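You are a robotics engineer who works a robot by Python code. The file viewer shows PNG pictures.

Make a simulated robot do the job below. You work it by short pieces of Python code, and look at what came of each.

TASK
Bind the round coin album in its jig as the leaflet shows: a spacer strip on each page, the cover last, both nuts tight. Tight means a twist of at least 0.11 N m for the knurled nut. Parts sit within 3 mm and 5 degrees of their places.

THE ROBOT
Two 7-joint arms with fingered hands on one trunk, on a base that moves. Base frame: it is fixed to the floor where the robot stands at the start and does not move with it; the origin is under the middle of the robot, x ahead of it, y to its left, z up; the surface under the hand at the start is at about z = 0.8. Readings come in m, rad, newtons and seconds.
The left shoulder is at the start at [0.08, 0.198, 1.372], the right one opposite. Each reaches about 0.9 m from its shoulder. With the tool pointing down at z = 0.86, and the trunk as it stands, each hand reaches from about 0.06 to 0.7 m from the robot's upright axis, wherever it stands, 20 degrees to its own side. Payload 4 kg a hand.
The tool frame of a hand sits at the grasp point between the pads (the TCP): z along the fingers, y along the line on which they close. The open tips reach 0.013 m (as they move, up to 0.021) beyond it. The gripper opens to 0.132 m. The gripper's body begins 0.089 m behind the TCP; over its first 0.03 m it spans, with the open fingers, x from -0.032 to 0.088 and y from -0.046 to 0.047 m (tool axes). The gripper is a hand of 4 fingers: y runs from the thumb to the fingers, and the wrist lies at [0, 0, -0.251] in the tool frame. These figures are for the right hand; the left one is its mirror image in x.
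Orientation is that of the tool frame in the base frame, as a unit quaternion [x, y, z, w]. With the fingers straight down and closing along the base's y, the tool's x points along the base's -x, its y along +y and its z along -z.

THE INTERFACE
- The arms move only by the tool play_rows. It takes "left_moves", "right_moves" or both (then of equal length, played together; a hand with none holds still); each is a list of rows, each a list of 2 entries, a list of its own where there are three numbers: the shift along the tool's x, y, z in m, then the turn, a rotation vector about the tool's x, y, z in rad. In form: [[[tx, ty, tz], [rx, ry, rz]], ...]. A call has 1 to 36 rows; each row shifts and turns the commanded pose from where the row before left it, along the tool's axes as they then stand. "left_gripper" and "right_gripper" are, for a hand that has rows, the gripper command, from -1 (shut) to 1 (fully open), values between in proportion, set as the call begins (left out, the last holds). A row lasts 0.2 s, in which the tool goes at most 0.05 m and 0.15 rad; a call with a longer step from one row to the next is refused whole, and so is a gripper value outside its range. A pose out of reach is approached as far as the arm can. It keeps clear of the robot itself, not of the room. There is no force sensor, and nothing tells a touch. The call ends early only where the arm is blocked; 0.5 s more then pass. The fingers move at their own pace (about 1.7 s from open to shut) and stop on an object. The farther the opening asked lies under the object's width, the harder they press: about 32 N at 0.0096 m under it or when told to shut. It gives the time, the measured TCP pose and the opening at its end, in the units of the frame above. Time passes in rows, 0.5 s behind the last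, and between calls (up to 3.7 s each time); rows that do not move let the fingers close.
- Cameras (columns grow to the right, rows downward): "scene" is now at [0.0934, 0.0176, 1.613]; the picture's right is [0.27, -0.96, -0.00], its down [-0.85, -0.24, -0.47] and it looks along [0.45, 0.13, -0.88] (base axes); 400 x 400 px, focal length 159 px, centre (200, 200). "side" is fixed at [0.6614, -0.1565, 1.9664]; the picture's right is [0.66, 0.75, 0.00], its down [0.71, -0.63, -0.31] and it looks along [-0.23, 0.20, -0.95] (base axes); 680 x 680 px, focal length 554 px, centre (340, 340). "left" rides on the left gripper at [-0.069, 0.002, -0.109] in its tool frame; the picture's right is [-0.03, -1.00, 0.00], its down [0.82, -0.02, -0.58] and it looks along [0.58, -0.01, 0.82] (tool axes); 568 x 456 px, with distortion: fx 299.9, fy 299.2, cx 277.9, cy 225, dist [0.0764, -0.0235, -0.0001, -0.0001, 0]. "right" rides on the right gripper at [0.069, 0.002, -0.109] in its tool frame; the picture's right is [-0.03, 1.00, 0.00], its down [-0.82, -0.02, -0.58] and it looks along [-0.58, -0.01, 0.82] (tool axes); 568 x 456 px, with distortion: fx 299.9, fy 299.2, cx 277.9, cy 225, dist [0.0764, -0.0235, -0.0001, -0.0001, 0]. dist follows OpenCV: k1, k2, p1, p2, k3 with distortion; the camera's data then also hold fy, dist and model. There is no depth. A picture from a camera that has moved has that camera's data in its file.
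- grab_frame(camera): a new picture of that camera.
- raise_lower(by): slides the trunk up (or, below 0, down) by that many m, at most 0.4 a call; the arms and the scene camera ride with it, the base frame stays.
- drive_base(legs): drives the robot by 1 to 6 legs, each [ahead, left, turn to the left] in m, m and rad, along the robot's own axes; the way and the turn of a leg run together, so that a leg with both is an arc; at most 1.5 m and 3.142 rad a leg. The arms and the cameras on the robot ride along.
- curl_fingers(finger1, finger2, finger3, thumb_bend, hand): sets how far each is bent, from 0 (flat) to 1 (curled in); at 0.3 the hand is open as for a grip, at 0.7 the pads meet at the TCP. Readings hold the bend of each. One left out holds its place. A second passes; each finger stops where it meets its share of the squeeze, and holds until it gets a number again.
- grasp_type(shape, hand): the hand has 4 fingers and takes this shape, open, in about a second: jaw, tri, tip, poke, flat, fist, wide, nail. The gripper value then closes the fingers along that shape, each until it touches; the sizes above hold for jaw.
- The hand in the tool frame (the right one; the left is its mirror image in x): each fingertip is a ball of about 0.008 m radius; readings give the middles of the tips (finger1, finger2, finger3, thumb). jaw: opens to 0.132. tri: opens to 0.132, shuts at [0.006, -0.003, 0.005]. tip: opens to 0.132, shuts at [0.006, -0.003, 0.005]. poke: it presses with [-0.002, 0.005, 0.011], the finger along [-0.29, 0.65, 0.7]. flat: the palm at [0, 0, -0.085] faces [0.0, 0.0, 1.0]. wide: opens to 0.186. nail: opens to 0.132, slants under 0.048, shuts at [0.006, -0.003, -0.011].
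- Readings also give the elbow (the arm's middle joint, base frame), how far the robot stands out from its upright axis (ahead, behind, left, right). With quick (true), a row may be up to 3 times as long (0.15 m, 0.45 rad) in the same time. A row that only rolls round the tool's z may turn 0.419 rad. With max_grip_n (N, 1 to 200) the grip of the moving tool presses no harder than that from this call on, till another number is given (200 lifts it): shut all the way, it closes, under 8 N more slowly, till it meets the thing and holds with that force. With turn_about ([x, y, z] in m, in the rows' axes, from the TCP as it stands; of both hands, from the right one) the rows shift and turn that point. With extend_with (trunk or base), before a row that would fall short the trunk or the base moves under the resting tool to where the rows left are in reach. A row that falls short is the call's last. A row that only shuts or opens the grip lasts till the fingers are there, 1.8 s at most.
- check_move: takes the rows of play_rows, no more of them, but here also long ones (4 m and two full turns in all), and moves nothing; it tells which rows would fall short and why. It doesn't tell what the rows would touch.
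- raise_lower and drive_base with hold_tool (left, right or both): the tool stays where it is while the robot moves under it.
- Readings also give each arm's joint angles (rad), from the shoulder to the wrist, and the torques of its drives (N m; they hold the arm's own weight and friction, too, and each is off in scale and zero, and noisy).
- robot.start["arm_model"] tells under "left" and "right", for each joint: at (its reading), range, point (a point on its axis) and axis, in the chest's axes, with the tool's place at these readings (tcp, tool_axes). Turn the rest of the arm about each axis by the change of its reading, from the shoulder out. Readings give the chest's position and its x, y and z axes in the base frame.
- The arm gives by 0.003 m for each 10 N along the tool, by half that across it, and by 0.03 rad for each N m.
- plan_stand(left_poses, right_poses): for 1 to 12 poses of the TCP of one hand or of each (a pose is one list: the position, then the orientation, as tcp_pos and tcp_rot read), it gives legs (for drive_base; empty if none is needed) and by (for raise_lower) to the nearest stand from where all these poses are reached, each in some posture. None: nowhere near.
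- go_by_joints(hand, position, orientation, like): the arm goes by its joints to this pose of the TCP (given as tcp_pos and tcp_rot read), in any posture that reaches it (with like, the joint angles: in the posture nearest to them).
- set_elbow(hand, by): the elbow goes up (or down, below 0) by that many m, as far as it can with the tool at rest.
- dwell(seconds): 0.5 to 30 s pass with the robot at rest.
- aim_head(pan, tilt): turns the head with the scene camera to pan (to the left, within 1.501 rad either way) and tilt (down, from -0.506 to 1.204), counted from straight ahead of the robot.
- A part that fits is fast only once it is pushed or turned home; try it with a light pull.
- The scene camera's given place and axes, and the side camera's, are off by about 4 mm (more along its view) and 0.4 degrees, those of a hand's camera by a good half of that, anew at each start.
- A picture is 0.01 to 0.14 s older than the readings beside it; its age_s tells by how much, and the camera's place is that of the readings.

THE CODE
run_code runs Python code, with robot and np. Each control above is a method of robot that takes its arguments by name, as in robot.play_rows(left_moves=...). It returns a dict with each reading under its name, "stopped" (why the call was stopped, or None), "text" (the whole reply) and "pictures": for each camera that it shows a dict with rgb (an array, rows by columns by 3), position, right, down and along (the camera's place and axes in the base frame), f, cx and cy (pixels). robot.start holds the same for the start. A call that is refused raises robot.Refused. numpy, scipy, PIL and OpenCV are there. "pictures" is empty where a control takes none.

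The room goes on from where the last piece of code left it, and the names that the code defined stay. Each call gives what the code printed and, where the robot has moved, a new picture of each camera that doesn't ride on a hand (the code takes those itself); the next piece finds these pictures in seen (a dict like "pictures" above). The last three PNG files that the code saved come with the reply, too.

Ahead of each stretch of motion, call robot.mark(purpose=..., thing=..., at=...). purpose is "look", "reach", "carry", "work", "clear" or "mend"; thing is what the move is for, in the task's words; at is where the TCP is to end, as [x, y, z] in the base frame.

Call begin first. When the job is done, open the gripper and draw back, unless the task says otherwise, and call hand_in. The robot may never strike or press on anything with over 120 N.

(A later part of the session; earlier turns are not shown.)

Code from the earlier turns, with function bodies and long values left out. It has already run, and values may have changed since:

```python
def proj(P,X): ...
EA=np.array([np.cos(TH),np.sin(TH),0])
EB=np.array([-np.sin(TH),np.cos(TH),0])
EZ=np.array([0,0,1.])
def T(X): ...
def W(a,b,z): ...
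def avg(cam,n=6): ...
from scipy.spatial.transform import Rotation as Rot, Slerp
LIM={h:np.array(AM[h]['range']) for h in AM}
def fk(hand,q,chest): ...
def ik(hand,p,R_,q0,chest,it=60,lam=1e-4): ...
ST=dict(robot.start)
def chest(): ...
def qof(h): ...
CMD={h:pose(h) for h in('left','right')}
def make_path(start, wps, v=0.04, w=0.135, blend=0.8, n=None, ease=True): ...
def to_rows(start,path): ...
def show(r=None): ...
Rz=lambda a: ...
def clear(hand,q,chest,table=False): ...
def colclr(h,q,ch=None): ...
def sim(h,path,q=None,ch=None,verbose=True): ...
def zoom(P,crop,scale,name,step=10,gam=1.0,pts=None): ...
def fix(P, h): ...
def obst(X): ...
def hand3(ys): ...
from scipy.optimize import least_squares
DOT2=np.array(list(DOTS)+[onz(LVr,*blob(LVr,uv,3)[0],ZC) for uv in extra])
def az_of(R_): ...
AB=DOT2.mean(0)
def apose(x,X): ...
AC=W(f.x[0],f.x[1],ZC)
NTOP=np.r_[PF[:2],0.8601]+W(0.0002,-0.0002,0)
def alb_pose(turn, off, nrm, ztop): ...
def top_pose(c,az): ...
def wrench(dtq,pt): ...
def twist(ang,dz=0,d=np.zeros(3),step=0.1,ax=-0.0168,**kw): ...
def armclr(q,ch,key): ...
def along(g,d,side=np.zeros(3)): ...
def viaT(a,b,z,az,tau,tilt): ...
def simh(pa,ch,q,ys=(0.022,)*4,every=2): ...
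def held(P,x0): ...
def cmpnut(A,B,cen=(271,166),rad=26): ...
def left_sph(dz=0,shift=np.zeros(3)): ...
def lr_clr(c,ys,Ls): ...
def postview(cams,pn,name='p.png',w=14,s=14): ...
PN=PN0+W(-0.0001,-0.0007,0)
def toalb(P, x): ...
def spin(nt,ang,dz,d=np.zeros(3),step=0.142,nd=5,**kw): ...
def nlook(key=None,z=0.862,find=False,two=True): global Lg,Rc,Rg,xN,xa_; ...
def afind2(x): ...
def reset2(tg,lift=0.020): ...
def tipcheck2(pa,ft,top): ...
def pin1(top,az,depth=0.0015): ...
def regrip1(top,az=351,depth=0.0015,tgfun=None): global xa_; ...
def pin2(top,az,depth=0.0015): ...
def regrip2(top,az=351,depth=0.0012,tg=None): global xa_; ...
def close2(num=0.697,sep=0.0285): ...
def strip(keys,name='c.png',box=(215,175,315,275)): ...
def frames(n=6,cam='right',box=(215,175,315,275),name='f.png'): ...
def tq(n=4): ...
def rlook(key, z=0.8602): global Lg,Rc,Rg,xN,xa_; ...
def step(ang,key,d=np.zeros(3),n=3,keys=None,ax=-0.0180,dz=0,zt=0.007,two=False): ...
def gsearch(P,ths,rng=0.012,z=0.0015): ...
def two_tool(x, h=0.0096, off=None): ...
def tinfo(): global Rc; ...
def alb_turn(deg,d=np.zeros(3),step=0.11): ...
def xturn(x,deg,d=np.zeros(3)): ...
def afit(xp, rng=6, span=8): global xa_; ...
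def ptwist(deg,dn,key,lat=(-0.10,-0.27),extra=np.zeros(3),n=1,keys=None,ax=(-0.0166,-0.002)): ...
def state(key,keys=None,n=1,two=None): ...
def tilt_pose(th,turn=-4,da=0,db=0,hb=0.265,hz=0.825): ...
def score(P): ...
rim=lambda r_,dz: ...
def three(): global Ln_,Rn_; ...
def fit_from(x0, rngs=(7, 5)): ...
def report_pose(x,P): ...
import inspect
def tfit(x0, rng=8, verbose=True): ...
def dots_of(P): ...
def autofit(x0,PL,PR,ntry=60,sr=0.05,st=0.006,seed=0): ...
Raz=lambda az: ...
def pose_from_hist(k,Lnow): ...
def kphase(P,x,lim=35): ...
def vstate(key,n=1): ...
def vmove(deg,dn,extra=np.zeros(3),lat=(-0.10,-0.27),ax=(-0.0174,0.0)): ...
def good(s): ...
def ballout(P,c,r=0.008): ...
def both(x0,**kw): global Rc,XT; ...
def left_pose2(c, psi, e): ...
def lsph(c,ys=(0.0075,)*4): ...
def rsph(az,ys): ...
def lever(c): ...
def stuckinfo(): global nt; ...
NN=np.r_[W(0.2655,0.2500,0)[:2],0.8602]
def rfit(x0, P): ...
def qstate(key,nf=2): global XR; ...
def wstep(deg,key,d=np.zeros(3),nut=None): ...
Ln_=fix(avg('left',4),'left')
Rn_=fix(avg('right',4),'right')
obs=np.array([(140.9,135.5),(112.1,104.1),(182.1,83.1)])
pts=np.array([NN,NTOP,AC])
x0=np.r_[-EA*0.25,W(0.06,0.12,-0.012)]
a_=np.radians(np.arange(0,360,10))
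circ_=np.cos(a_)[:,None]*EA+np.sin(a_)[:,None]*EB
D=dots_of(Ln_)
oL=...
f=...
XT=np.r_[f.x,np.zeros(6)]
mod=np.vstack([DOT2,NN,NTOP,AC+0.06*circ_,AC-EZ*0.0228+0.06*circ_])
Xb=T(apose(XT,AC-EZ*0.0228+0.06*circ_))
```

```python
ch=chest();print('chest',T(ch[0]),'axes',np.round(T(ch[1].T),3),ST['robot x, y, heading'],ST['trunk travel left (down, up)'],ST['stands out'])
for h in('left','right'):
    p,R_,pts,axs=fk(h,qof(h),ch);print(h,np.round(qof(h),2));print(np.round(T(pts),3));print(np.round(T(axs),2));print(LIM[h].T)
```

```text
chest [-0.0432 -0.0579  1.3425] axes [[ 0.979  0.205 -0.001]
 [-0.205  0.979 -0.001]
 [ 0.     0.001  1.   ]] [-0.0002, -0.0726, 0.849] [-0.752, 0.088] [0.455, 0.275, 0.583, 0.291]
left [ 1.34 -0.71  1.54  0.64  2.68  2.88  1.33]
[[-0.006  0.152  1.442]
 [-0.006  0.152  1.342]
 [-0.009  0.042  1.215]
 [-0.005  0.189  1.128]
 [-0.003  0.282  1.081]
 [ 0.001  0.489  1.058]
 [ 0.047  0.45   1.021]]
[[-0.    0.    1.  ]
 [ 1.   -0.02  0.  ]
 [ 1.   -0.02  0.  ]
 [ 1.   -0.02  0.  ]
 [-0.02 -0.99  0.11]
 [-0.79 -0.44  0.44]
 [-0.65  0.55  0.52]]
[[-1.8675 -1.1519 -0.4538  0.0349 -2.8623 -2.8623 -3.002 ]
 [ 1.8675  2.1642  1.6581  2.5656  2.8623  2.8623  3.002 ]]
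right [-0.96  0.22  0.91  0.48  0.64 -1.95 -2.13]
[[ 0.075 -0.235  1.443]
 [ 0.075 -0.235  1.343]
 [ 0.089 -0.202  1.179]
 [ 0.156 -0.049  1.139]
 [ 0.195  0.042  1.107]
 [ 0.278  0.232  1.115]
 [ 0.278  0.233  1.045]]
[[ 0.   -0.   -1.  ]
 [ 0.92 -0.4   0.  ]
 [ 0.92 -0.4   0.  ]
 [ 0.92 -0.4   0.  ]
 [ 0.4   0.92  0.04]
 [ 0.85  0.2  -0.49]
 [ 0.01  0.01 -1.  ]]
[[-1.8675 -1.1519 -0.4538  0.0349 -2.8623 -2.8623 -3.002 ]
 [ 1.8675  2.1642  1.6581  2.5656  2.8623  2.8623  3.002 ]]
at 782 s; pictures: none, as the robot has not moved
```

```python
import time
ch=chest();NS=np.r_[PN[:2],0.8602]
def rturn(az,idle=(0.064,0.059)):
    Rt=top_pose(np.zeros(3),az)[1];p=NS-Rt@np.array([-0.018,0,0.0033]);Pn,rr=hand3((idle[0],0.0135,0.0135,idle[1]));return p+Pn@Rt.T,rr
def armsph(h,q,ch):
    p,R_,pts,axs=fk(h,q,ch);C=[];r=[]
    for t in np.linspace(0,1,7): C.append(pts[3]+(pts[5]-pts[3])*t);r.append(0.066 if t==0 else 0.05)
    for t in (0,.5): C.append(pts[2]+(pts[3]-pts[2])*t);r.append(0.075 if t==0 else 0.05)
    C.append(pts[6]);r.append(0.05)
    return np.array(C),np.array(r)
AZ=np.arange(20,361,10);SW={k:[rturn(a,i) for a in AZ] for k,i in (('open',(0.064,0.059)),('shut',(0.012,0.012)))}
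RA=armsph('right',qof('right'),ch)
def dmin(A,B): return (np.linalg.norm(A[0][:,None]-B[0][None],axis=2)-A[1][:,None]-B[1][None]).min()
def hold_pose(c,psi,e,roll):
    p,R_=left_pose2(np.zeros(3),psi,e);R_=R_@Rz(roll);Pn,rr=hand3((0.008,)*4);X=(Pn*[-1,1,1])@R_.T;tips=X[[0,24,48,72]];low=tips[tips[:,2]<tips[:,2].min()+0.002].mean(0)
    return (c-low,R_),(c-low+X,rr)
def span(Ls,k):
    ok=np.array([dmin(Ls,s)>0.006 for s in SW[k]])
    if k=='shut': ok&=(AZ<=320)&(AZ>=40)
    best=(0,0,0);i=0
    while i<len(AZ):
        if ok[i]:
            j=i
            while j+1<len(AZ) and ok[j+1]: j+=1
            best=max(best,(AZ[j]-AZ[i],AZ[j],AZ[i]));i=j
        i+=1
    return best
t0=time.time();cand=[]
for th in (0,330,300,270,240,215):
    c=AC+0.047*W(np.cos(np.radians(th)),np.sin(np.radians(th)),0)+EZ*0.0075
    for psi in range(0,360,20):
        for e in (25,35,45,55):
            for roll in (0,):
                lp,Ls=hold_pose(c,np.radians(psi),np.radians(e),np.radians(roll))
                if dmin(Ls,RA)<0.02 or dmin(Ls,SW['shut'][0])<-0.03: continue
                so,ss=span(Ls,'open'),span(Ls,'shut')
                if max(so[0],ss[0])>=100: cand.append((th,psi,e,roll,so,ss,lp))
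print(len(cand),time.time()-t0)
res_=[]
rs=np.random.RandomState(1)
for c in cand:
    if not(60<=c[1]<=260): continue
    best=None
    for k in range(8):
        q0=qof('left') if k==0 else rs.uniform(LIM['left'][:,0],LIM['left'][:,1])*0.8
        q,e=ik('left',*c[-1],q0,ch,it=35)
        if e<1e-3:
            m=min(clear('left',q,ch)[0]+0.03,colclr('left',q,ch),dmin(armsph('left',q,ch),RA))
            if best is None or m>best[0]: best=(round(m,3),np.round(q,2))
    if best and best[0]>0.01: res_.append(c[:-1]+best)
    if time.time()-t0>100: print('cut');break
for r_ in sorted(res_,key=lambda r_:-max(r_[4][0],r_[5][0]))[:40]: print(r_[:4],[tuple(map(int,s)) for s in r_[4:6]],r_[6],r_[7])
```

```text
96 2.9145801067352295
(300, 260, 25, 0) [(170, 200, 30), (190, 230, 40)] 0.031 [-0.84  0.22 -0.43  1.81  0.92  2.66 -0.94]
(330, 260, 25, 0) [(150, 200, 50), (180, 220, 40)] 0.042 [-0.77  0.17 -0.29  1.73  1.03  2.52 -0.86]
(300, 260, 35, 0) [(170, 200, 30), (180, 220, 40)] 0.018 [-0.77 -0.07  0.09  1.7   0.1  -2.6  -1.97]
(270, 260, 25, 0) [(170, 190, 20), (180, 220, 40)] 0.034 [-0.9   0.18 -0.42  1.85  0.78  2.82 -1.06]
(300, 240, 25, 0) [(160, 190, 30), (170, 210, 40)] 0.048 [-0.92 -0.16 -0.11  1.88  1.23  2.19 -0.73]
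(300, 240, 35, 0) [(160, 190, 30), (160, 200, 40)] 0.017 [-0.83 -0.46  0.44  1.69  1.45  2.11 -0.75]
(270, 240, 25, 0) [(160, 180, 20), (160, 200, 40)] 0.044 [-1.   -0.38  0.26  1.7   1.19  2.29 -0.72]
(270, 260, 35, 0) [(160, 180, 20), (160, 200, 40)] 0.017 [-0.83 -0.27  0.39  1.57  0.17 -2.67 -1.85]
(330, 260, 35, 0) [(150, 200, 50), (150, 200, 50)] 0.017 [-0.7  -0.04  0.06  1.7   1.2   2.48 -0.91]
(270, 220, 25, 0) [(150, 170, 20), (140, 180, 40)] 0.06 [-1.04 -0.56  0.15  1.93  1.43  1.83 -0.55]
(240, 260, 25, 0) [(150, 170, 20), (150, 190, 40)] 0.041 [-0.93 -0.32  0.44  1.44  0.8   2.84 -1.01]
(240, 240, 25, 0) [(140, 160, 20), (140, 180, 40)] 0.044 [-1.05 -0.43  0.22  1.77 -0.23 -2.36 -2.12]
(240, 260, 35, 0) [(140, 160, 20), (120, 160, 40)] 0.02 [-0.86  0.07 -0.42  2.08  0.92  2.82 -1.12]
(330, 240, 25, 0) [(130, 180, 50), (130, 180, 50)] 0.049 [-0.83 -0.03 -0.34  1.98  1.31  2.07 -0.69]
(300, 220, 25, 0) [(130, 160, 30), (120, 160, 40)] 0.059 [-0.92 -0.27 -0.35  2.17  1.49  1.71 -0.57]
(240, 220, 25, 0) [(130, 150, 20), (110, 150, 40)] 0.07 [-1.12 -1.13  1.09  1.33  1.44  1.79 -0.28]
(270, 220, 35, 0) [(120, 150, 30), (110, 150, 40)] 0.029 [-0.9  -0.27 -0.42  2.35  1.65  1.78 -0.73]
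(330, 240, 35, 0) [(110, 170, 60), (110, 170, 60)] 0.016 [-0.74 -0.15 -0.13  2.    1.48  2.05 -0.82]
(300, 220, 35, 0) [(110, 160, 50), (110, 160, 50)] 0.019 [-0.8  -1.01  1.04  1.44  1.73  1.52 -0.52]
(270, 200, 25, 0) [(110, 140, 30), (100, 140, 40)] 0.091 [-0.88 -0.64 -0.13  2.19  1.67  1.18 -0.42]
(240, 220, 35, 0) [(110, 130, 20), (90, 130, 40)] 0.04 [-0.96 -0.58  0.05  2.15  1.62  1.82 -0.68]
(215, 240, 25, 0) [(110, 130, 20), (90, 130, 40)] 0.047 [-1.06 -0.41  0.07  1.91  1.13  2.38 -0.75]
(215, 260, 25, 0) [(110, 130, 20), (90, 130, 40)] 0.042 [-0.93 -0.39  0.45  1.49  0.81  2.83 -1.  ]
(0, 260, 25, 0) [(100, 180, 80), (100, 180, 80)] 0.042 [-0.7   0.11 -0.23  1.72  1.11  2.4  -0.81]
(270, 200, 35, 0) [(100, 140, 40), (100, 140, 40)] 0.056 [-0.69 -0.63 -0.11  2.3  -0.5  -1.15  2.98]
(240, 200, 25, 0) [(100, 120, 20), (80, 120, 40)] 0.091 [-0.99 -1.12  0.62  1.77  1.57  1.25 -0.24]
(215, 220, 25, 0) [(100, 120, 20), (80, 120, 40)] 0.081 [-1.14 -0.8   0.37  1.87  1.39  1.91 -0.47]
at 782 s; pictures: none, as the robot has not moved
```

```python
def rturn2(az,idle,pair):
    Rt=top_pose(np.zeros(3),az)[1];p=NS-Rt@np.array([0.018*pair,0,0.0033]);ys=(idle[0],0.0135,0.0135,idle[1]) if pair<0 else (0.0135,idle[0],idle[1],0.0135)
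    Pn,rr=hand3(ys);return p+Pn@Rt.T,rr
SW2=[rturn2(a,(0.062,0.062),1) for a in AZ];SW3=[rturn2(a,(0.012,0.012),1) for a in AZ]
def span2(Ls,S,mask=None):
    ok=np.array([dmin(Ls,s)>0.005 for s in S])
    if mask is not None: ok&=mask
    best=(0,0,0);i=0
    while i<len(AZ):
        if ok[i]:
            j=i
            while j+1<len(AZ) and ok[j+1]: j+=1
            best=max(best,(int(AZ[j]-AZ[i]),int(AZ[j]),int(AZ[i])));i=j
        i+=1
    return best
t0=time.time();cand=[]
for (ca,cb) in ((0.046,0.022),(0.049,0.005),(0.04,-0.025),(-0.048,0.0),(-0.04,-0.028)):
    c=AC+W(ca,cb,0.0075)
    for psi in range(20,221,15):
        for e in (25,35,45,55):
            for roll in (0,90,-90):
                lp,Ls=hold_pose(c,np.radians(psi),np.radians(e),np.radians(roll))
                if dmin(Ls,RA)<0.02 or Ls[0][:,2].min()<0.855 or (Ls[0][96:,2]-Ls[1][96:]).min()<0.83: continue
                sp=[span2(Ls,SW['open']),span2(Ls,SW['shut'],(AZ<=320)&(AZ>=40)),span2(Ls,SW2),span2(Ls,SW3,(AZ<140)|(AZ>220))]
                if max(s[0] for s in sp)>=80: cand.append(((ca,cb),psi,e,roll,sp,lp))
print(len(cand),time.time()-t0)
res_=[]
for c in sorted(cand,key=lambda c:-max(s[0] for s in c[4])):
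    best=None
    for k in range(7):
        q0=qof('left') if k==0 else rs.uniform(LIM['left'][:,0],LIM['left'][:,1])*0.8
        q,e=ik('left',*c[-1],q0,ch,it=30)
        if e<1e-3:
            m=min(clear('left',q,ch)[0]+0.005,colclr('left',q,ch),dmin(armsph('left',q,ch),RA))
            if best is None or m>best[0]: best=(round(m,3),np.round(q,2))
    if best and best[0]>0.012: res_.append(c[:-1]+best)
    if time.time()-t0>110: print('cut');break
for r_ in res_[:40]: print(r_)
```

```text
76 6.861638069152832
((-0.04, -0.028), 215, 25, 0, [(100, 120, 20), (80, 120, 40), (110, 300, 190), (70, 300, 230)], 0.066, array([-1.16, -1.08,  0.75,  1.64,  1.45,  1.76, -0.32]))
((-0.04, -0.028), 215, 45, 90, [(100, 120, 20), (80, 120, 40), (110, 300, 190), (70, 300, 230)], np.float64(0.033), array([-0.78, -1.12,  0.78,  1.84,  1.95,  1.49, -2.24]))
((-0.04, -0.028), 215, 45, -90, [(100, 120, 20), (80, 120, 40), (110, 300, 190), (70, 300, 230)], np.float64(0.033), array([-0.78, -0.57, -0.17,  2.4 ,  1.92,  1.63,  0.74]))
((-0.04, -0.028), 200, 45, 90, [(100, 120, 20), (80, 120, 40), (50, 300, 250), (50, 300, 250)], np.float64(0.061), array([-0.53, -0.94,  0.27,  2.2 ,  2.27,  1.12, -2.58]))
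((-0.04, -0.028), 200, 45, -90, [(100, 120, 20), (80, 120, 40), (50, 300, 250), (50, 300, 250)], np.float64(0.061), array([-0.53, -0.68, -0.2 ,  2.46,  2.27,  1.16,  0.52]))
((0.04, -0.025), 215, 25, 0, [(90, 160, 70), (90, 160, 70), (50, 340, 290), (50, 340, 290)], np.float64(0.059), array([-0.77, -1.09,  1.13,  1.26, -0.85, -1.3 , -2.68]))
((-0.04, -0.028), 185, 55, 90, [(90, 120, 30), (80, 120, 40), (30, 300, 270), (30, 300, 270)], np.float64(0.014), array([-0.04, -1.11,  0.66,  2.04,  0.36, -1.15,  0.22]))
((-0.04, -0.028), 200, 25, 0, [(90, 110, 20), (70, 110, 40), (90, 290, 200), (60, 290, 230)], 0.066, array([-1.03, -0.86,  0.05,  2.13,  1.57,  1.31, -0.29]))
((-0.04, -0.028), 200, 55, 90, [(90, 120, 30), (80, 120, 40), (30, 300, 270), (30, 300, 270)], np.float64(0.023), array([-0.35, -0.82,  0.24,  2.28,  0.09, -1.38,  0.92]))
((-0.04, -0.028), 200, 55, -90, [(90, 120, 30), (80, 120, 40), (30, 300, 270), (30, 300, 270)], np.float64(0.023), array([-0.35, -1.13,  0.73,  1.99,  0.03, -1.25, -2.23]))
((-0.04, -0.028), 215, 35, 0, [(90, 110, 20), (70, 110, 40), (90, 290, 200), (60, 290, 230)], np.float64(0.061), array([-0.96, -0.52, -0.3 ,  2.39,  1.68,  1.67, -0.62]))
((-0.04, -0.028), 185, 55, -90, [(80, 110, 30), (70, 110, 40), (20, 290, 270), (20, 290, 270)], np.float64(0.014), array([-0.04, -1.12,  0.68,  2.03,  0.36, -1.15, -2.92]))
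((-0.04, -0.028), 200, 35, 0, [(80, 100, 20), (60, 100, 40), (30, 280, 250), (30, 280, 250)], 0.08, array([-0.72, -0.92,  0.17,  2.19,  1.95,  1.09, -0.63]))
at 782 s; pictures: none, as the robot has not moved
```

```python
import linecache
ks=sorted([k for k in linecache.cache if k.startswith('code') and k[4:].isdigit()],key=lambda k:int(k[4:]))
src={k:''.join(linecache.getlines(k)) for k in ks}
for i in list(range(218,223))+[225,226]+list(range(258,266))+[301,305,320,322,324,331,332,333]:
    s_=src.get('code%d'%i,'');s_='\n'.join(l for l in s_.split('\n') if not l.startswith(('def ','    ','Image','zoom','plotk')))
    print('#',i);print(s_[:520])
```

```text
# 218
ims=[HIST[k][0]['rgb'][130:330,60:480] for k in('F_grip4b','F_4a','F_4b')]
A=(255*(np.vstack(ims)/255.)**0.6).astype(np.uint8)
print({k:v for k,v in robot.start.items() if 'hand' in k.lower() or 'finger' in k.lower()})

# 219
r=stroke(xF,185,-0.0001,d=W(0.0003,0.0,0.0002),center=False)
xF=nutlook2(xF,PF,n=8);HIST['F_4c']=(Rg,Lg,xF.copy());print(ST['right_bend'])

# 220
robot.mark(purpose='reach',thing='knurled nut',at=[float(v) for v in PF])
r=upd(robot.curl_fingers(finger1=0.58,thumb_bend=0.58,hand='right'));print(ST['right_bend'],ST['right_grip_width'],ST['right_joint torques'])
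D=album_disp(PF);print(T(D))
PINC1=PINC.copy();PINC=np.array([-0.018,0,0.0053]);TAU=np.radians(-6.5)
tg=spin_pose(np.r_[PF[:2],0.8597]+D+W(-0.0010,-0.0012,-0.0030),351)
c0=CMD['right']
# up and over to the new lean, so that the roll can follow about the tool's own axis
up=spin_pose(np.r_[PF[:2],0.8597+0
# 221
robot.mark(purpose='reach',thing='knurled nut',at=[float(v) for v in tg[0]])
r=play({'right':p1},quiet=True)
r=play({'right':p2},quiet=True,right_gripper=gval(0.069));print(ST['right_bend'],ST['right_fingertips'])
r=upd(robot.curl_fingers(finger1=0.3,thumb_bend=0.3,finger2=0.6,finger3=0.6,hand='right'));print(ST['right_bend'],ST['right_fingertips'])
if ST['right_bend'][0]>0.37 or ST['right_bend'][1]<0.58:
tipcheck(p3,PF,PN)
p3=make_path(CMD['right'],[(tg[0]+EZ*0.012,tg[1],0.012),(tg[0]+EZ*0.002,tg[1],0.006)],w=0.08
# 222
c0=CMD['right']
r=play({'right':[(c0[0]+W(0.0002,-0.0002,-0.0016),c0[1])]},quiet=True)
robot.mark(purpose='work',thing='knurled nut',at=[float(x) for x in CMD['right'][0]])
r=upd(robot.curl_fingers(finger2=0.70,finger3=0.70,hand='right'));show(r)
print(ST['right_bend'])
xF=nutlook2(xF,PF);HIST['F_grip5']=(Rg,Lg,xF.copy())

# 225
Rn=fix(avg('right',3),'right');Ln=fix(avg('left',3),'left');Sd=avg('side',3)

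# 226
Rn=fix(avg('right',5),'right');Ln=fix(avg('left',5),'left');Sd=avg('side',4)
print(T(Rn['toolp']),T(CMD['right'][0]),Rn.get('age_s'))
print(np.round(T(DOT2),4))

# 258
rs=[robot.grab_frame(camera='left') for i in range(6)]
print(rs[0].keys());print([r_.get('right_joint torques') for r_ in rs],[r_.get('time') for r_ in rs])
print([n for n in globals() if callable(globals()[n]) and getattr(globals()[n],'__module__',None) in('__main__',None,'builtins') and not n.startswith('_')][:300])
print(inspect.getsource(ik),inspect.getsource(qof),inspect.getsource(chest),inspect.getsource(avg),inspect.getsource(chain))

# 259
tqF=np.array([1.1,15.0,12.3,6.85,-0.03,-0.18,-0.01])
wrench(np.array(ST['right_joint torques'])-tqF,NTOP)
r=twist(8,d=CMD['right'][1]@np.array([0.0008,0.002,0]))
wrench(np.array(ST['right_joint torques'])-tqF,NTOP)
xF=nutlook2(np.r_[NTOP,0,0],PF);HIST['F_t2']=(Rg,Lg,xF.copy());lfit(Ln,xa_);plotk(['F_t0','F_t1','F_t2'])

# 260
c0=CMD['right'];axc=c0[0]+c0[1]@np.array([-0.0179,0,0.013]);d=W(-0.0045,-0.0055,0)
pa=[(c0[0]+(d-EZ*0.012)*s,c0[1]) for s in(0.15,0.45,0.8,1.0)]
robot.mark(purpose='work',thing='knurled nut',at=[float(v) for v in pa[-1][0]])
r=play({'right':pa});wrench(np.array(ST['right_joint torques'])-tqF,NTOP)
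xF=nutlook2(np.r_[NTOP,0,0],PF);HIST['F_t3']=(Rg,Lg,xF.copy());lfit(Ln,xa_);plotk(['F_t1','F_t2','F_t3'])

# 261
r=twist(8)
wrench(np.array(ST['right_joint torques'])-tqF,NTOP)
xF=nutlook2(np.r_[NTOP,0,0],PF);HIST['F_t4']=(Rg,Lg,xF.copy());lfit(Ln,xa_);plotk(['F_t2','F_t3','F_t4'])

# 262
c0=CMD['right'];d=W(-0.0012,-0.0042,-0.008)
pa=[(c0[0]+d*s,c0[1]) for s in(0.25,0.7,1.0)];c1=pa[-1]
pa+=turn_path(c1,c1[0]+c1[1]@np.array([-0.0168,0,0.013]),np.radians(12),0,step=0.1)
assert robot.check_move(right_moves=to_rows(c0,pa))['text'].startswith('every')
robot.mark(purpose='work',thing='knurled nut',at=[float(v) for v in pa[-1][0]])
r=play({'right':pa});wrench(np.array(ST['right_joint torques'])-tqF,NTOP)
xF=nutlook2(np.r_[NTOP,0,0],PF);HIST['F_t5']=(Rg,Lg,xF.copy());lfit(Ln,xa_);plotk(['F_t3','F_t4','F_t5
# 263
for f in [hand_clr,hand3,fingers2,topfit,ring,sdc,simfull,okrows,near,clear,obst,hand_spheres,chest_at,chk,jpath,jto]:
for n in ['N1','N2','SH','ZT','PINCH','SHAPE','NT','NAX']:

# 264
S=dict(sdc);S['rgb']=avg('side',6)['rgb']
uv=proj(S,N1);print(uv);zoom(S,(int(uv[0])-45,int(uv[1])-45,int(uv[0])+45,int(uv[1])+45),10,'s.png',step=10,pts=ring(S,np.r_[N1[:2],0.812],0.008))
ch0=chest();q0=qof('right')
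for dz in(0,0.03,0.06):

# 265
OPEN['right']=0.032
for dz in(0.02,0.04,0.055):
print(LIM['right'])
p,R_,pts,axs=fk('right',qof('right'),chest());print(np.round(T(pts),3),np.round(T(axs),2))

# 301
nt=np.array([-0.0173,0.0001,0.005])
r=spin(nt,165,0.0,d=W(-0.001,0,0),quiet=True);TURN+=165;assert not r['stopped']
wrench(np.array(ST['right_joint torques'])-np.array([1.18,14.01,12.38,7.14,-0.03,-0.15,-0.02]),np.r_[PN[:2],0.859])
nlook('N_3a',z=0.8611,find=True,two=False)

# 305
r=spin(np.array([-0.0176,0.0001,0.005]),165,-0.0002,quiet=True);TURN+=165;assert not r['stopped'];print(ST['right_joint torques'])
nlook('N_4b',z=0.8604,find=True,two=False);nt=(xN[:3]-Rg['toolp'])@Rg['toolR']
assert abs(nt[0]+0.0177)<0.003
OFFN=W(0.0017,-0.0008,0.0014)
r=regrip2(0.8604,depth=0.0012);tqN=np.array(ST['right_joint torques']);nlook('N_5s',z=0.8604,find=True)

# 320
r=spin(np.array([-0.0176,0,0.013]),82.5,0.0004,step=0.142)
print(ST['right_fingertips'][1:3],ST['right_bend'],ST['right_joint torques'])
frames(8)

# 322
xa_bad=xa_.copy()
m=tq(4)
p,R_=pose('right');ntp=p+R_@np.array([-0.019,-0.0007,0.007])
w_=wrench(m-BASE_N,ntp);print('force in tool',np.round(w_[:3]@R_,1))
print(ST['right_fingertips'][1:3],ST['right_bend'])
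print(inspect.getsource(spin_pose));print(OFFN);print(inspect.getsource(knurl));print(inspect.getsource(afind2));print(inspect.getsource(lfit));print(inspect.getsource(toalb))

# 324
XA_OK=xa_.copy()
d=CMD['right'][1]@np.array([-0.0008,-0.0004,0.0005])
r=spin(np.array([-0.0182,0,0.007]),22.5,0,d,step=0.1)
print(ST['right_fingertips'][1:3],ST['right_bend'],ST['right_joint torques'])
m=tq(3)
p,R_=pose('right');ntp=p+R_@np.array([-0.0185,-0.0005,0.007])
w_=wrench(m-BASE_N,ntp);print('force in tool',np.round(w_[:3]@R_,1))

# 331
Ln_=fix(avg('left',4),'left');Rn_=fix(avg('right',4),'right')
S=robot.grab_frame(camera='side')['pictures']['side']

# 332
c0=CMD['right'];pa=[(c0[0]+EZ*z,c0[1]) for z in(0.012,0.026,0.034)]
robot.mark(purpose='mend',thing='coin album',at=[float(v) for v in pa[-1][0]])
r=play({'right':pa})
r=upd(robot.curl_fingers(finger2=0.68,finger3=0.68,hand='right'));print(ST['right_fingertips'],ST['right_bend'],ST['right_joint torques'])
Ln_=fix(avg('left',4),'left');Rn_=fix(avg('right',4),'right')
S=avg('side',4)

# 333
for n in ['v_tool','apose','alb_pose','tipcheck2','nutlook2','postview','left_sph','lr_clr','top_pose','make_path','movecam','finger_spheres','gval','fix']:
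print('AC',T(AC),'AB',T(AB),'PN',T(PN),'PF',T(PF));print(np.round(T(DOT2),4))
import types
print([k for k,v in globals().items() if isinstance(v,types.FunctionType)])
at 782 s; pictures: none, as the robot has not moved
```

```python
def rim_tool(x,depth=0.0075):
    # tool pose that holds the album across its rim, fingers on the +a and -a sides
    Ra=Rot.from_rotvec(x[:3]).as_matrix();n=Ra@EZ;ex=-Ra@EB;R_=np.column_stack([ex,np.cross(-n,ex),-n])
    return apose(x,AC)-n*depth-R_@np.array([0,0,0.005]),R_
pg,Rg_=rim_tool(XT);n_=-Rg_[:,2];hov=pg+n_*0.040
c0=CMD['right'];up=c0[0]+W(-0.002,-0.003,0.030)
p1=make_path(c0,[(up,c0[1],0.014)],blend=0.3)
p2=make_path(p1[-1],[((up+hov)/2+EZ*0.012,Slerp([0,1],Rot.from_matrix([c0[1],Rg_]))(0.5).as_matrix(),0.02),(hov,Rg_,0.02)],blend=0.6)
print(T(pg),T(hov),az_of(Rg_),len(p1),len(p2))
q,_,_=sim('right',p1+p2+[(pg,Rg_)]);Ls=left_sph();print([lr_clr(c,(0.074,)*4,Ls)[0] for c in p2+[(pg,Rg_)]])
def alb_clr(c,ys,x):
    Pn,rr=hand3(ys);X=c[0]+Pn@c[1].T;Y=T(AB+Rot.from_rotvec(x[:3]).inv().apply(X-AB-x[3:6])-AC);r=np.hypot(Y[:,0],Y[:,1]);tab=(Y[:,1]<-0.035)&(Y[:,2]<-0.002)
    d=np.hypot(np.maximum(r-0.060-0.012*tab,0),np.maximum(Y[:,2],0))-rr
    dn=[np.hypot(np.maximum(np.hypot(Y[:,0]-a,Y[:,1]-0.0395)-0.009,0),np.maximum(Y[:,2]-0.0114,0))-rr for a in(-0.022,0.022)]
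    return round(1000*min(d.min(),dn[0].min(),dn[1].min()),1)
print([alb_clr(c,(0.064,0.006,0.006,0.059),XT) for c in [c0]+p1],[alb_clr(c,(0.074,)*4,XT) for c in p2+[(pg,Rg_)]],[alb_clr(c,(0.064,0.03,0.03,0.06),XT) for c in p2])
print(robot.check_move(right_moves=to_rows(c0,p1+p2+[(pg,Rg_)]))['text'][:200])
```

```text
[0.3439 0.3252 0.8367] [0.3441 0.3356 0.8754] 271.3743681770615 4 9
right rows 14 worst (0.107, 'table', 4, 13) col 0.075 2 ikerr 0.0763 q [-0.96  1.03 -0.1   0.51  0.5  -1.97 -1.42]
[0.103, 0.096, 0.091, 0.092, 0.084, 0.067, 0.055, 0.05, 0.05, 0.071]
[np.float64(-2.9), np.float64(1.3), np.float64(11.5), np.float64(21.9), np.float64(26.6)] [np.float64(26.5), np.float64(28.3), np.float64(30.9), np.float64(33.2), np.float64(32.7), np.float64(30.1), np.float64(28.2), np.float64(27.6), np.float64(28.0), np.float64(7.5)] [np.float64(26.1), np.float64(26.6), np.float64(29.2), np.float64(31.9), np.float64(31.8), np.float64(28.1), np.float64(26.3), np.float64(18.8), np.float64(17.0)]
right hand would fall short: row 10, 11, 12, 13, 14 (row 10: the arm is stretched; short by 0.016 m and 0.105 rad; no clear posture reaches the last pose from here; it does with the base 0.071 m ahead
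at 786 s; pictures: scene, side
```

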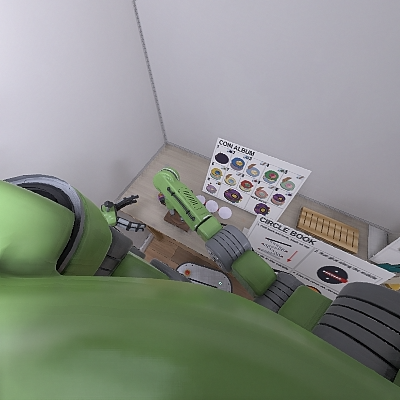

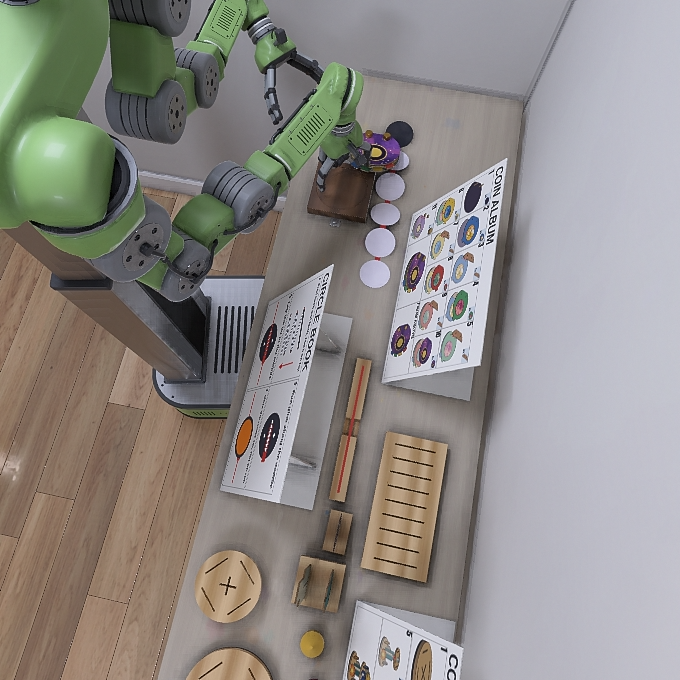

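```python
def tilt_back(p,R_,deg):
    Rt=Rot.from_rotvec(R_[:,1]*np.radians(deg)).as_matrix();c=p+R_[:,2]*0.005;return c-Rt@R_[:,2]*0.005,Rt@R_
for sgn in (1,-1): print(sgn,np.round(T(tilt_back(pg,Rg_,sgn*10)[1][:,2]),3))
sg=1 if abs(tilt_back(pg,Rg_,10)[1][2,2])>abs(Rg_[2,2]) else -1
for dz in (0,-0.05,-0.1):
    chz=(ch[0]+EZ*dz,ch[1])
    for back in (5,10,15,20,25):
        c=tilt_back(pg,Rg_,sg*back);q,e=ik('right',*c,qof('right'),chz);q2,e2=ik('right',c[0]+n_*0.03,c[1],q,chz)
        print(dz,back,'e %.4f %.4f'%(e,e2),np.round(q,2),clear('right',q,chz))
for az_ in (1,-1):
    Rl=Rg_@Rz(0 if az_>0 else np.pi);found=[]
    for k in range(25):
        q0=qof('left') if k==0 else rs.uniform(LIM['left'][:,0],LIM['left'][:,1])*0.8
        q,e=ik('left',pg,Rl,q0,ch)
        if e<1e-3: found.append((k,clear('left',q,ch),float(colclr('left',q,ch)),np.round(q,2)))
    print(az_);[print(f_) for f_ in found[:8]]
```

```text
1 [-0.001 -0.424 -0.906]
-1 [-0.009 -0.089 -0.996]
0 5 e 0.0621 0.0594 [-0.94  1.27 -0.26  0.25  0.4  -1.65 -1.54] (0.102, 'table', 4)
0 10 e 0.0452 0.0422 [-0.93  1.25 -0.25  0.26  0.41 -1.56 -1.58] (0.096, 'table', 4)
0 15 e 0.0291 0.0258 [-0.91  1.23 -0.24  0.28  0.43 -1.49 -1.62] (0.09, 'table', 4)
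0 20 e 0.0070 0.0022 [-0.9   1.26 -0.26  0.23  0.43 -1.35 -1.7 ] (0.083, 'table', 4)
0 25 e 0.0001 0.0001 [-0.88  0.87  0.24  0.22  0.5  -1.4  -1.71] (0.079, 'table', 4)
-0.05 5 e 0.0473 0.0465 [-0.94  1.36 -0.27  0.24  0.44 -1.73 -1.5 ] (0.093, 'table', 4)
-0.05 10 e 0.0296 0.0282 [-0.93  1.35 -0.27  0.24  0.45 -1.65 -1.54] (0.089, 'table', 4)
-0.05 15 e 0.0075 0.0055 [-0.91  1.34 -0.27  0.23  0.46 -1.55 -1.6 ] (0.083, 'table', 4)
-0.05 20 e 0.0002 0.0000 [-0.9   0.94  0.29  0.18  0.53 -1.6  -1.6 ] (0.081, 'table', 4)
-0.05 25 e 0.0002 0.0000 [-0.88  0.72  0.52  0.25  0.57 -1.6  -1.62] (0.079, 'table', 4)
-0.1 5 e 0.0324 0.0320 [-0.94  1.51 -0.33  0.15  0.45 -1.75 -1.49] (0.088, 'table', 4)
-0.1 10 e 0.0127 0.0134 [-0.93  1.13 -0.07  0.54  0.64 -2.04 -1.36] (0.085, 'table', 4)
-0.1 15 e 0.0002 0.0001 [-0.91  1.12  0.18  0.15  0.55 -1.76 -1.5 ] (0.081, 'table', 4)
-0.1 20 e 0.0000 0.0000 [-0.89  0.85  0.51  0.17  0.6  -1.77 -1.52] (0.081, 'table', 4)
-0.1 25 e 0.0002 0.0000 [-0.88  0.67  0.68  0.25  0.64 -1.75 -1.54] (0.079, 'table', 4)
1
(2, (0.077, 'table', 4), 0.074, array([ 0.39,  0.03,  0.48,  1.28,  1.24, -2.53, -2.64]))
(6, (0.077, 'table', 4), 0.065, array([ 0.39, -0.02,  0.6 ,  1.19,  2.4 ,  2.48, -1.48]))
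(7, (0.077, 'table', 4), 0.056, array([ 0.39, -0.08,  0.73,  1.08,  1.14, -2.41, -2.74]))
(8, (0.077, 'table', 4), 0.068, array([ 0.39, -0.  ,  0.56,  1.23,  2.39,  2.5 , -1.49]))
(9, (0.077, 'table', 4), 0.104, array([ 0.39,  0.22,  0.1 ,  1.54,  2.27,  2.65, -1.6 ]))
(16, (0.077, 'table', 4), 0.075, array([ 0.39,  0.04,  0.47,  1.29,  1.24, -2.54, -2.64]))
(23, (0.077, 'table', 4), 0.102, array([ 0.39,  0.2 ,  0.12,  1.53,  2.27,  2.65, -1.6 ]))
-1
(0, (0.077, 'table', 4), 0.037, array([ 0.39, -0.2 ,  1.05,  0.78,  2.56,  2.24,  1.8 ]))
(1, (0.077, 'table', 4), 0.098, array([0.39, 0.18, 0.17, 1.49, 2.28, 2.64, 1.55]))
(2, (0.077, 'table', 4), 0.03, array([ 0.39, -0.24,  1.56,  0.05,  0.8 , -1.86, -0.01]))
(4, (0.077, 'table', 4), 0.069, array([0.39, 0.  , 0.55, 1.24, 2.38, 2.5 , 1.64]))
(5, (0.077, 'table', 4), 0.037, array([ 0.39, -0.19,  1.05,  0.78,  1.02, -2.24,  0.26]))
(10, (0.077, 'table', 4), 0.026, array([ 0.39, -0.26,  1.44,  0.28,  0.86, -1.97,  0.06]))
(11, (0.077, 'table', 4), 0.092, array([ 0.39,  0.14,  0.25,  1.44,  1.31, -2.61,  0.58]))
(13, (0.077, 'table', 4), 0.14, array([ 0.39,  0.44, -0.35,  1.77,  2.24,  2.68,  1.52]))
at 786 s; pictures: none, as the robot has not moved
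```

```python
def Rlaz(az):
    # left hand vertical, its camera toward az
    u=np.cos(np.radians(az))*EA+np.sin(np.radians(az))*EB;x=-u;z=-EZ;return np.column_stack([x,np.cross(z,x),z])
def lturn(az,pair,idle=0.056):
    R_=Rlaz(az);p=NS-R_@np.array([-0.018*pair,0,0.0033]);ys=(0.0135,idle,idle,0.0135) if pair>0 else (idle,0.0135,0.0135,idle)
    Pn,rr=hand3(ys);return (p,R_),(p+(Pn*[-1,1,1])@R_.T,rr)
qg,e=ik('left',pg,Rg_@Rz(np.pi),qof('left'),ch);pj,Rj=rim_tool(alb_pose(-2,(0,0),(0,0),0.8601));qj,e=ik('left',pj,Rj@Rz(np.pi),qg,ch);print('place',np.round(qj,2),e,clear('left',qj,ch),colclr('left',qj,ch))
for pair in (1,-1):
    for rng_ in (np.arange(270,560,20),np.arange(270,-40,-20)):
        q=qj;o=[]
        for az in rng_:
            q,e=ik('left',*lturn(az,pair)[0],q,ch);o.append((int(az),round(q[6],2),round(q[5],2),round(e,3),float(colclr('left',q,ch))))
            if e>0.003: break
        print(pair,o[0],o[-2:],np.round(q,2))
AZL=np.arange(0,360,10);SL={p_:[lturn(a,p_)[1] for a in AZL] for p_ in(1,-1)};LA=armsph('left',qj,ch)
def rhold(c,psi,e,roll,ys):
    p,R_=left_pose2(np.zeros(3),psi,e);R_=R_@Rz(np.pi+roll);Pn,rr=hand3(ys);X=Pn@R_.T;tips=X[[0,24,48,72]];low=tips[tips[:,2]<tips[:,2].min()+0.002].mean(0)
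    return (c-low,R_),(c-low+X,rr)
out=[]
for (ca,cb) in ((0.015,-0.044),(0.0,-0.047),(-0.015,-0.044),(0.03,-0.036)):
    for psi in range(215,291,15):
        for e in (25,35,45):
            for roll,ys in ((0,(0.074,0.008,0.008,0.074)),(90,(0.008,)*4),(-90,(0.008,)*4)):
                lp,Rs=rhold(AC+W(ca,cb,0.0075),np.radians(psi),np.radians(e),np.radians(roll),ys)
                if (Rs[0][:,2]-Rs[1]).min()<0.846: continue
                ok={p_:np.array([dmin(Rs,s)>0.005 for s in SL[p_]]) for p_ in(1,-1)}
                if ok[1].sum()<20: continue
                q,er=ik('right',*lp,qof('right'),ch)
                if er<1e-3: out.append((int(ok[1].sum()),(ca,cb),psi,e,roll,clear('right',q,ch),float(colclr('right',q,ch)),round(dmin(armsph('right',q,ch),LA),3),np.round(q,2),''.join('o' if v else '.' for v in ok[1])))
for o in sorted(out,key=lambda o:-o[0]-100*min(o[5][0],0.03))[:14]: print(o)
```

```text
place [-0.01 -0.75  1.22  1.26  2.4   2.14  2.17] 4.390506261582614e-06 (0.09, 'table', 4) 0.009
1 (270, np.float64(1.97), np.float64(2.18), np.float64(0.0), -0.016) [(350, np.float64(2.98), np.float64(2.73), np.float64(0.0), 0.023), (370, np.float64(2.98), np.float64(2.84), np.float64(0.052), 0.044)] [ 0.33 -0.15 -0.03  2.23  1.91  2.84  2.98]
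1 (270, np.float64(1.97), np.float64(2.18), np.float64(0.0), -0.016) [(-10, np.float64(-2.76), np.float64(1.96), np.float64(0.0), -0.018), (-30, np.float64(-2.98), np.float64(1.88), np.float64(0.022), -0.01)] [ 0.12 -1.12  1.64  1.06  2.51  1.88 -2.98]
-1 (270, np.float64(2.09), np.float64(2.19), np.float64(0.0), -0.002) [(350, np.float64(2.98), np.float64(2.8), np.float64(0.0), 0.051), (370, np.float64(2.98), np.float64(2.84), np.float64(0.061), 0.059)] [ 0.3  -0.06 -0.    2.12  1.91  2.84  2.98]
-1 (270, np.float64(2.09), np.float64(2.19), np.float64(0.0), -0.002) [(-10, np.float64(-2.71), np.float64(1.97), np.float64(0.0), -0.007), (-30, np.float64(-2.98), np.float64(1.94), np.float64(0.009), -0.002)] [ 0.07 -0.98  1.64  0.95  2.5   1.94 -2.98]
(28, (0.015, -0.044), 245, 45, 90, (0.073, 'circ', 30), 0.066, np.float64(0.066), array([-0.8 , -0.41,  0.47,  1.69,  0.42, -1.14, -2.98]), 'oooo....ooooooo....ooooooooooooooooo')
(28, (0.015, -0.044), 245, 45, -90, (0.078, 'circ', 30), 0.066, np.float64(0.066), array([-0.8 , -0.9 ,  1.46,  0.89,  0.35, -0.78, -0.  ]), 'oooo....ooooooo....ooooooooooooooooo')
(28, (0.015, -0.044), 260, 45, -90, (0.045, 'circ', 30), 0.069, np.float64(0.072), array([-0.65, -0.83,  1.45,  0.84,  0.77, -0.96, -0.52]), 'ooo....oooooooo....ooooooooooooooooo')
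(28, (0.03, -0.036), 260, 45, -90, (0.042, 'circ', 30), 0.076, np.float64(0.064), array([-0.63, -0.75,  1.43,  0.79,  0.79, -0.97, -0.53]), 'ooooo....ooooooo....oooooooooooooooo')
(29, (0.03, -0.036), 275, 45, -90, (0.02, 'circ', 29), 0.059, np.float64(0.07), array([-0.53, -0.61,  1.41,  0.66,  1.05, -1.22, -0.82]), 'ooooo...oooooooo....oooooooooooooooo')
(30, (-0.015, -0.044), 275, 35, 0, (0.007, 'circ', 30), 0.064, np.float64(0.092), array([-0.55,  0.03, -0.34,  2.04, -2.74,  1.36, -2.97]), 'ooo...oooooooo...ooooooooooooooooooo')
(27, (0.015, -0.044), 230, 45, 90, (0.08, 'table', 4), 0.069, np.float64(0.059), array([-0.96, -0.64,  0.95,  1.34,  0.02, -1.04, -2.48]), 'oooo....ooooooo.....oooooooooooooooo')
(27, (0.015, -0.044), 230, 45, -90, (0.08, 'table', 4), 0.068, np.float64(0.059), array([-0.96, -0.86,  1.41,  0.93, -0.09, -0.85,  0.67]), 'oooo....ooooooo.....oooooooooooooooo')
(27, (0.0, -0.047), 230, 45, 90, (0.08, 'table', 4), 0.071, np.float64(0.06), array([-1.  , -0.68,  0.95,  1.36, -0.02, -1.05, -2.42]), 'ooo....ooooooo.....ooooooooooooooooo')
(27, (0.0, -0.047), 230, 45, -90, (0.08, 'table', 4), 0.07, np.float64(0.06), array([-1.  , -0.9 ,  1.41,  0.96, -0.12, -0.87,  0.73]), 'ooo....ooooooo.....ooooooooooooooooo')
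(27, (0.0, -0.047), 245, 45, 90, (0.08, 'table', 4), 0.067, np.float64(0.073), array([-0.84, -0.65,  0.87,  1.44,  0.35, -1.02, -2.98]), 'oo.....ooooooo....oooooooooooooooooo')
(27, (0.0, -0.047), 245, 45, -90, (0.08, 'table', 4), 0.067, np.float64(0.073), array([-0.84, -0.95,  1.47,  0.92,  0.3 , -0.77,  0.06]), 'oo.....ooooooo....oooooooooooooooooo')
(27, (0.03, -0.036), 245, 45, 90, (0.064, 'circ', 29), 0.065, np.float64(0.056), array([-0.77, -0.14,  0.05,  1.9 ,  0.46, -1.22, -2.98]), 'ooooo....ooooooo.....ooooooooooooooo')
(27, (0.03, -0.036), 245, 45, -90, (0.074, 'circ', 30), 0.069, np.float64(0.056), array([-0.77, -0.83,  1.44,  0.85,  0.38, -0.8 , -0.04]), 'ooooo....ooooooo.....ooooooooooooooo')
at 786 s; pictures: none, as the robot has not moved
```

```python
SWS={'A-open':[rturn(a,(0.052,0.052)) for a in AZ],'A-shut':SW['shut'],'B-open':[rturn2(a,(0.052,0.052),1) for a in AZ],'B-shut':SW3}
def hold_pose2(c,psi,e,roll,ys):
    p,R_=left_pose2(np.zeros(3),psi,e);R_=R_@Rz(roll);Pn,rr=hand3(ys);X=(Pn*[-1,1,1])@R_.T;tips=X[[0,24,48,72]];low=tips[tips[:,2]<tips[:,2].min()+0.002].mean(0)
    return (c-low,R_),(c-low+X,rr)
print('az  ',''.join(str(a//100) if a%100==0 else ' ' for a in AZ))
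out=[];qs=np.array([-0.53,-0.68,-0.2,2.46,2.27,1.16,0.52])
for th in (200,225,250):
    for psi in (175,190,205,220):
        for e in (25,35,45):
            for roll,ys in ((0,(0.008,)*4),(-90,(0.008,)*4),(90,(0.008,)*4)):
                c=AC+0.05*W(np.cos(np.radians(th)),np.sin(np.radians(th)),0)+EZ*0.0075
                lp,Ls=hold_pose2(c,np.radians(psi),np.radians(e),np.radians(roll),ys)
                if (Ls[0][:,2]-Ls[1]).min()<0.835: continue
                q0=qs.copy();q0[6]+=np.radians(roll+90)*-1
                q,er=ik('left',*lp,q0,ch)
                if er>1e-3: continue
                m=min(colclr('left',q,ch),dmin(armsph('left',q,ch),RA),dmin(Ls,RA))
                if m<0.025: continue
                ok={k:np.array([dmin(Ls,s)>0.005 for s in S_]) for k,S_ in SWS.items()}
                out.append((sum(int(v[AZ>=200].sum()) for v in ok.values()),th,psi,e,roll,round(m,3),np.round(q,2),ok))
for o in sorted(out,key=lambda o:-o[0])[:7]:
    print(o[:7]);[print('    ',''.join('o' if b else '.' for b in v),k) for k,v in o[7].items()]
```

```text
az           1         2         3      
(56, 250, 220, 25, -90, np.float64(0.073), array([-1.14, -0.4 , -0.23,  2.12,  1.38,  1.94,  1.03]))
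     ooooooooooooooooo.....ooooooo....oo A-open
     ooooooooooooooooooo..oooooooo..oooo A-shut
     ....ooooooo....oooooooooooooooooooo B-open
     o..oooooooo..oooooooooooooooooooooo B-shut
(56, 250, 220, 25, 90, np.float64(0.073), array([-1.14, -0.39, -0.23,  2.12,  1.38,  1.94, -2.11]))
     ooooooooooooooooo.....ooooooo....oo A-open
     ooooooooooooooooooo..oooooooo..oooo A-shut
     ....ooooooo....oooooooooooooooooooo B-open
     o..oooooooo..oooooooooooooooooooooo B-shut
(52, 250, 205, 25, -90, np.float64(0.084), array([-1.1 , -0.56, -0.26,  2.22,  1.53,  1.52,  1.18]))
     ooooooooooooooooo.....oooooo.....oo A-open
     oooooooooooooooooo....oooooo...oooo A-shut
     ....oooooo.....oooooooooooooooooooo B-open
     ....oooooo...oooooooooooooooooooooo B-shut
(52, 250, 205, 25, 90, np.float64(0.084), array([-1.1 , -0.56, -0.26,  2.22,  1.53,  1.52, -1.97]))
     ooooooooooooooooo.....oooooo.....oo A-open
     oooooooooooooooooo....oooooo...oooo A-shut
     ....oooooo.....oooooooooooooooooooo B-open
     ....oooooo...oooooooooooooooooooooo B-shut
(49, 250, 220, 35, -90, np.float64(0.041), array([-1.  , -0.43, -0.18,  2.23,  1.6 ,  1.86,  0.9 ]))
     ooooooooooooooooo.....o.oooo.....oo A-open
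     oooooooooooooooooo....o.oooo....ooo A-shut
     ....oooooo.....oooooooooooooooooooo B-open
     ....oooooo....ooooooooooooooooooooo B-shut
(49, 250, 220, 35, 90, np.float64(0.041), array([-1.  , -0.43, -0.18,  2.23,  1.6 ,  1.86, -2.25]))
     ooooooooooooooooo.....o.oooo.....oo A-open
     oooooooooooooooooo....o.oooo....ooo A-shut
     ....oooooo.....oooooooooooooooooooo B-open
     ....oooooo....ooooooooooooooooooooo B-shut
(48, 225, 220, 25, -90, np.float64(0.084), array([-1.19, -0.45, -0.24,  2.16,  1.36,  1.99,  1.05]))
     ooooooooooooooo......oooooo.....ooo A-open
     oooooooooooooooo......ooo.....ooooo A-shut
     ...oooooo.....ooooooooooooooooooo.. B-open
     ....ooo.....oooooooooooooooooooooo. B-shut
at 786 s; pictures: none, as the robot has not moved
```

```python
import inspect
three()
show()
print(ST['right_fingertips'],ST['right_bend'])
```

```text
left tab [0.1661 0.3505 0.9273] err mm [-0.3 -0.4  1.7] mrad [-1. -3. -2.] w 0.1323 q [ 1.34 -0.71  1.54  0.64  2.68  2.88  1.33] clr (0.041, 'wallL', 31)
right tab [0.2798 0.2343 0.8632] err mm [ 0.7 -1.7 -0.6] mrad [10. -1.  5.] w 0.1086 q [-0.96  0.22  0.91  0.48  0.64 -1.95 -2.13] clr (0.108, 'table', 4)
t 762.0 chest [-0.0432 -0.0579  1.3425]
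[[0.0175, 0.0635, 0.0044], [-0.0181, 0.0053, 0.0051], [-0.0183, -0.0062, 0.0055], [0.018, -0.0591, 0.006]] [0.36, 0.71, 0.71, 0.42]
at 792 s; pictures: l.png, r.png, s.png
```

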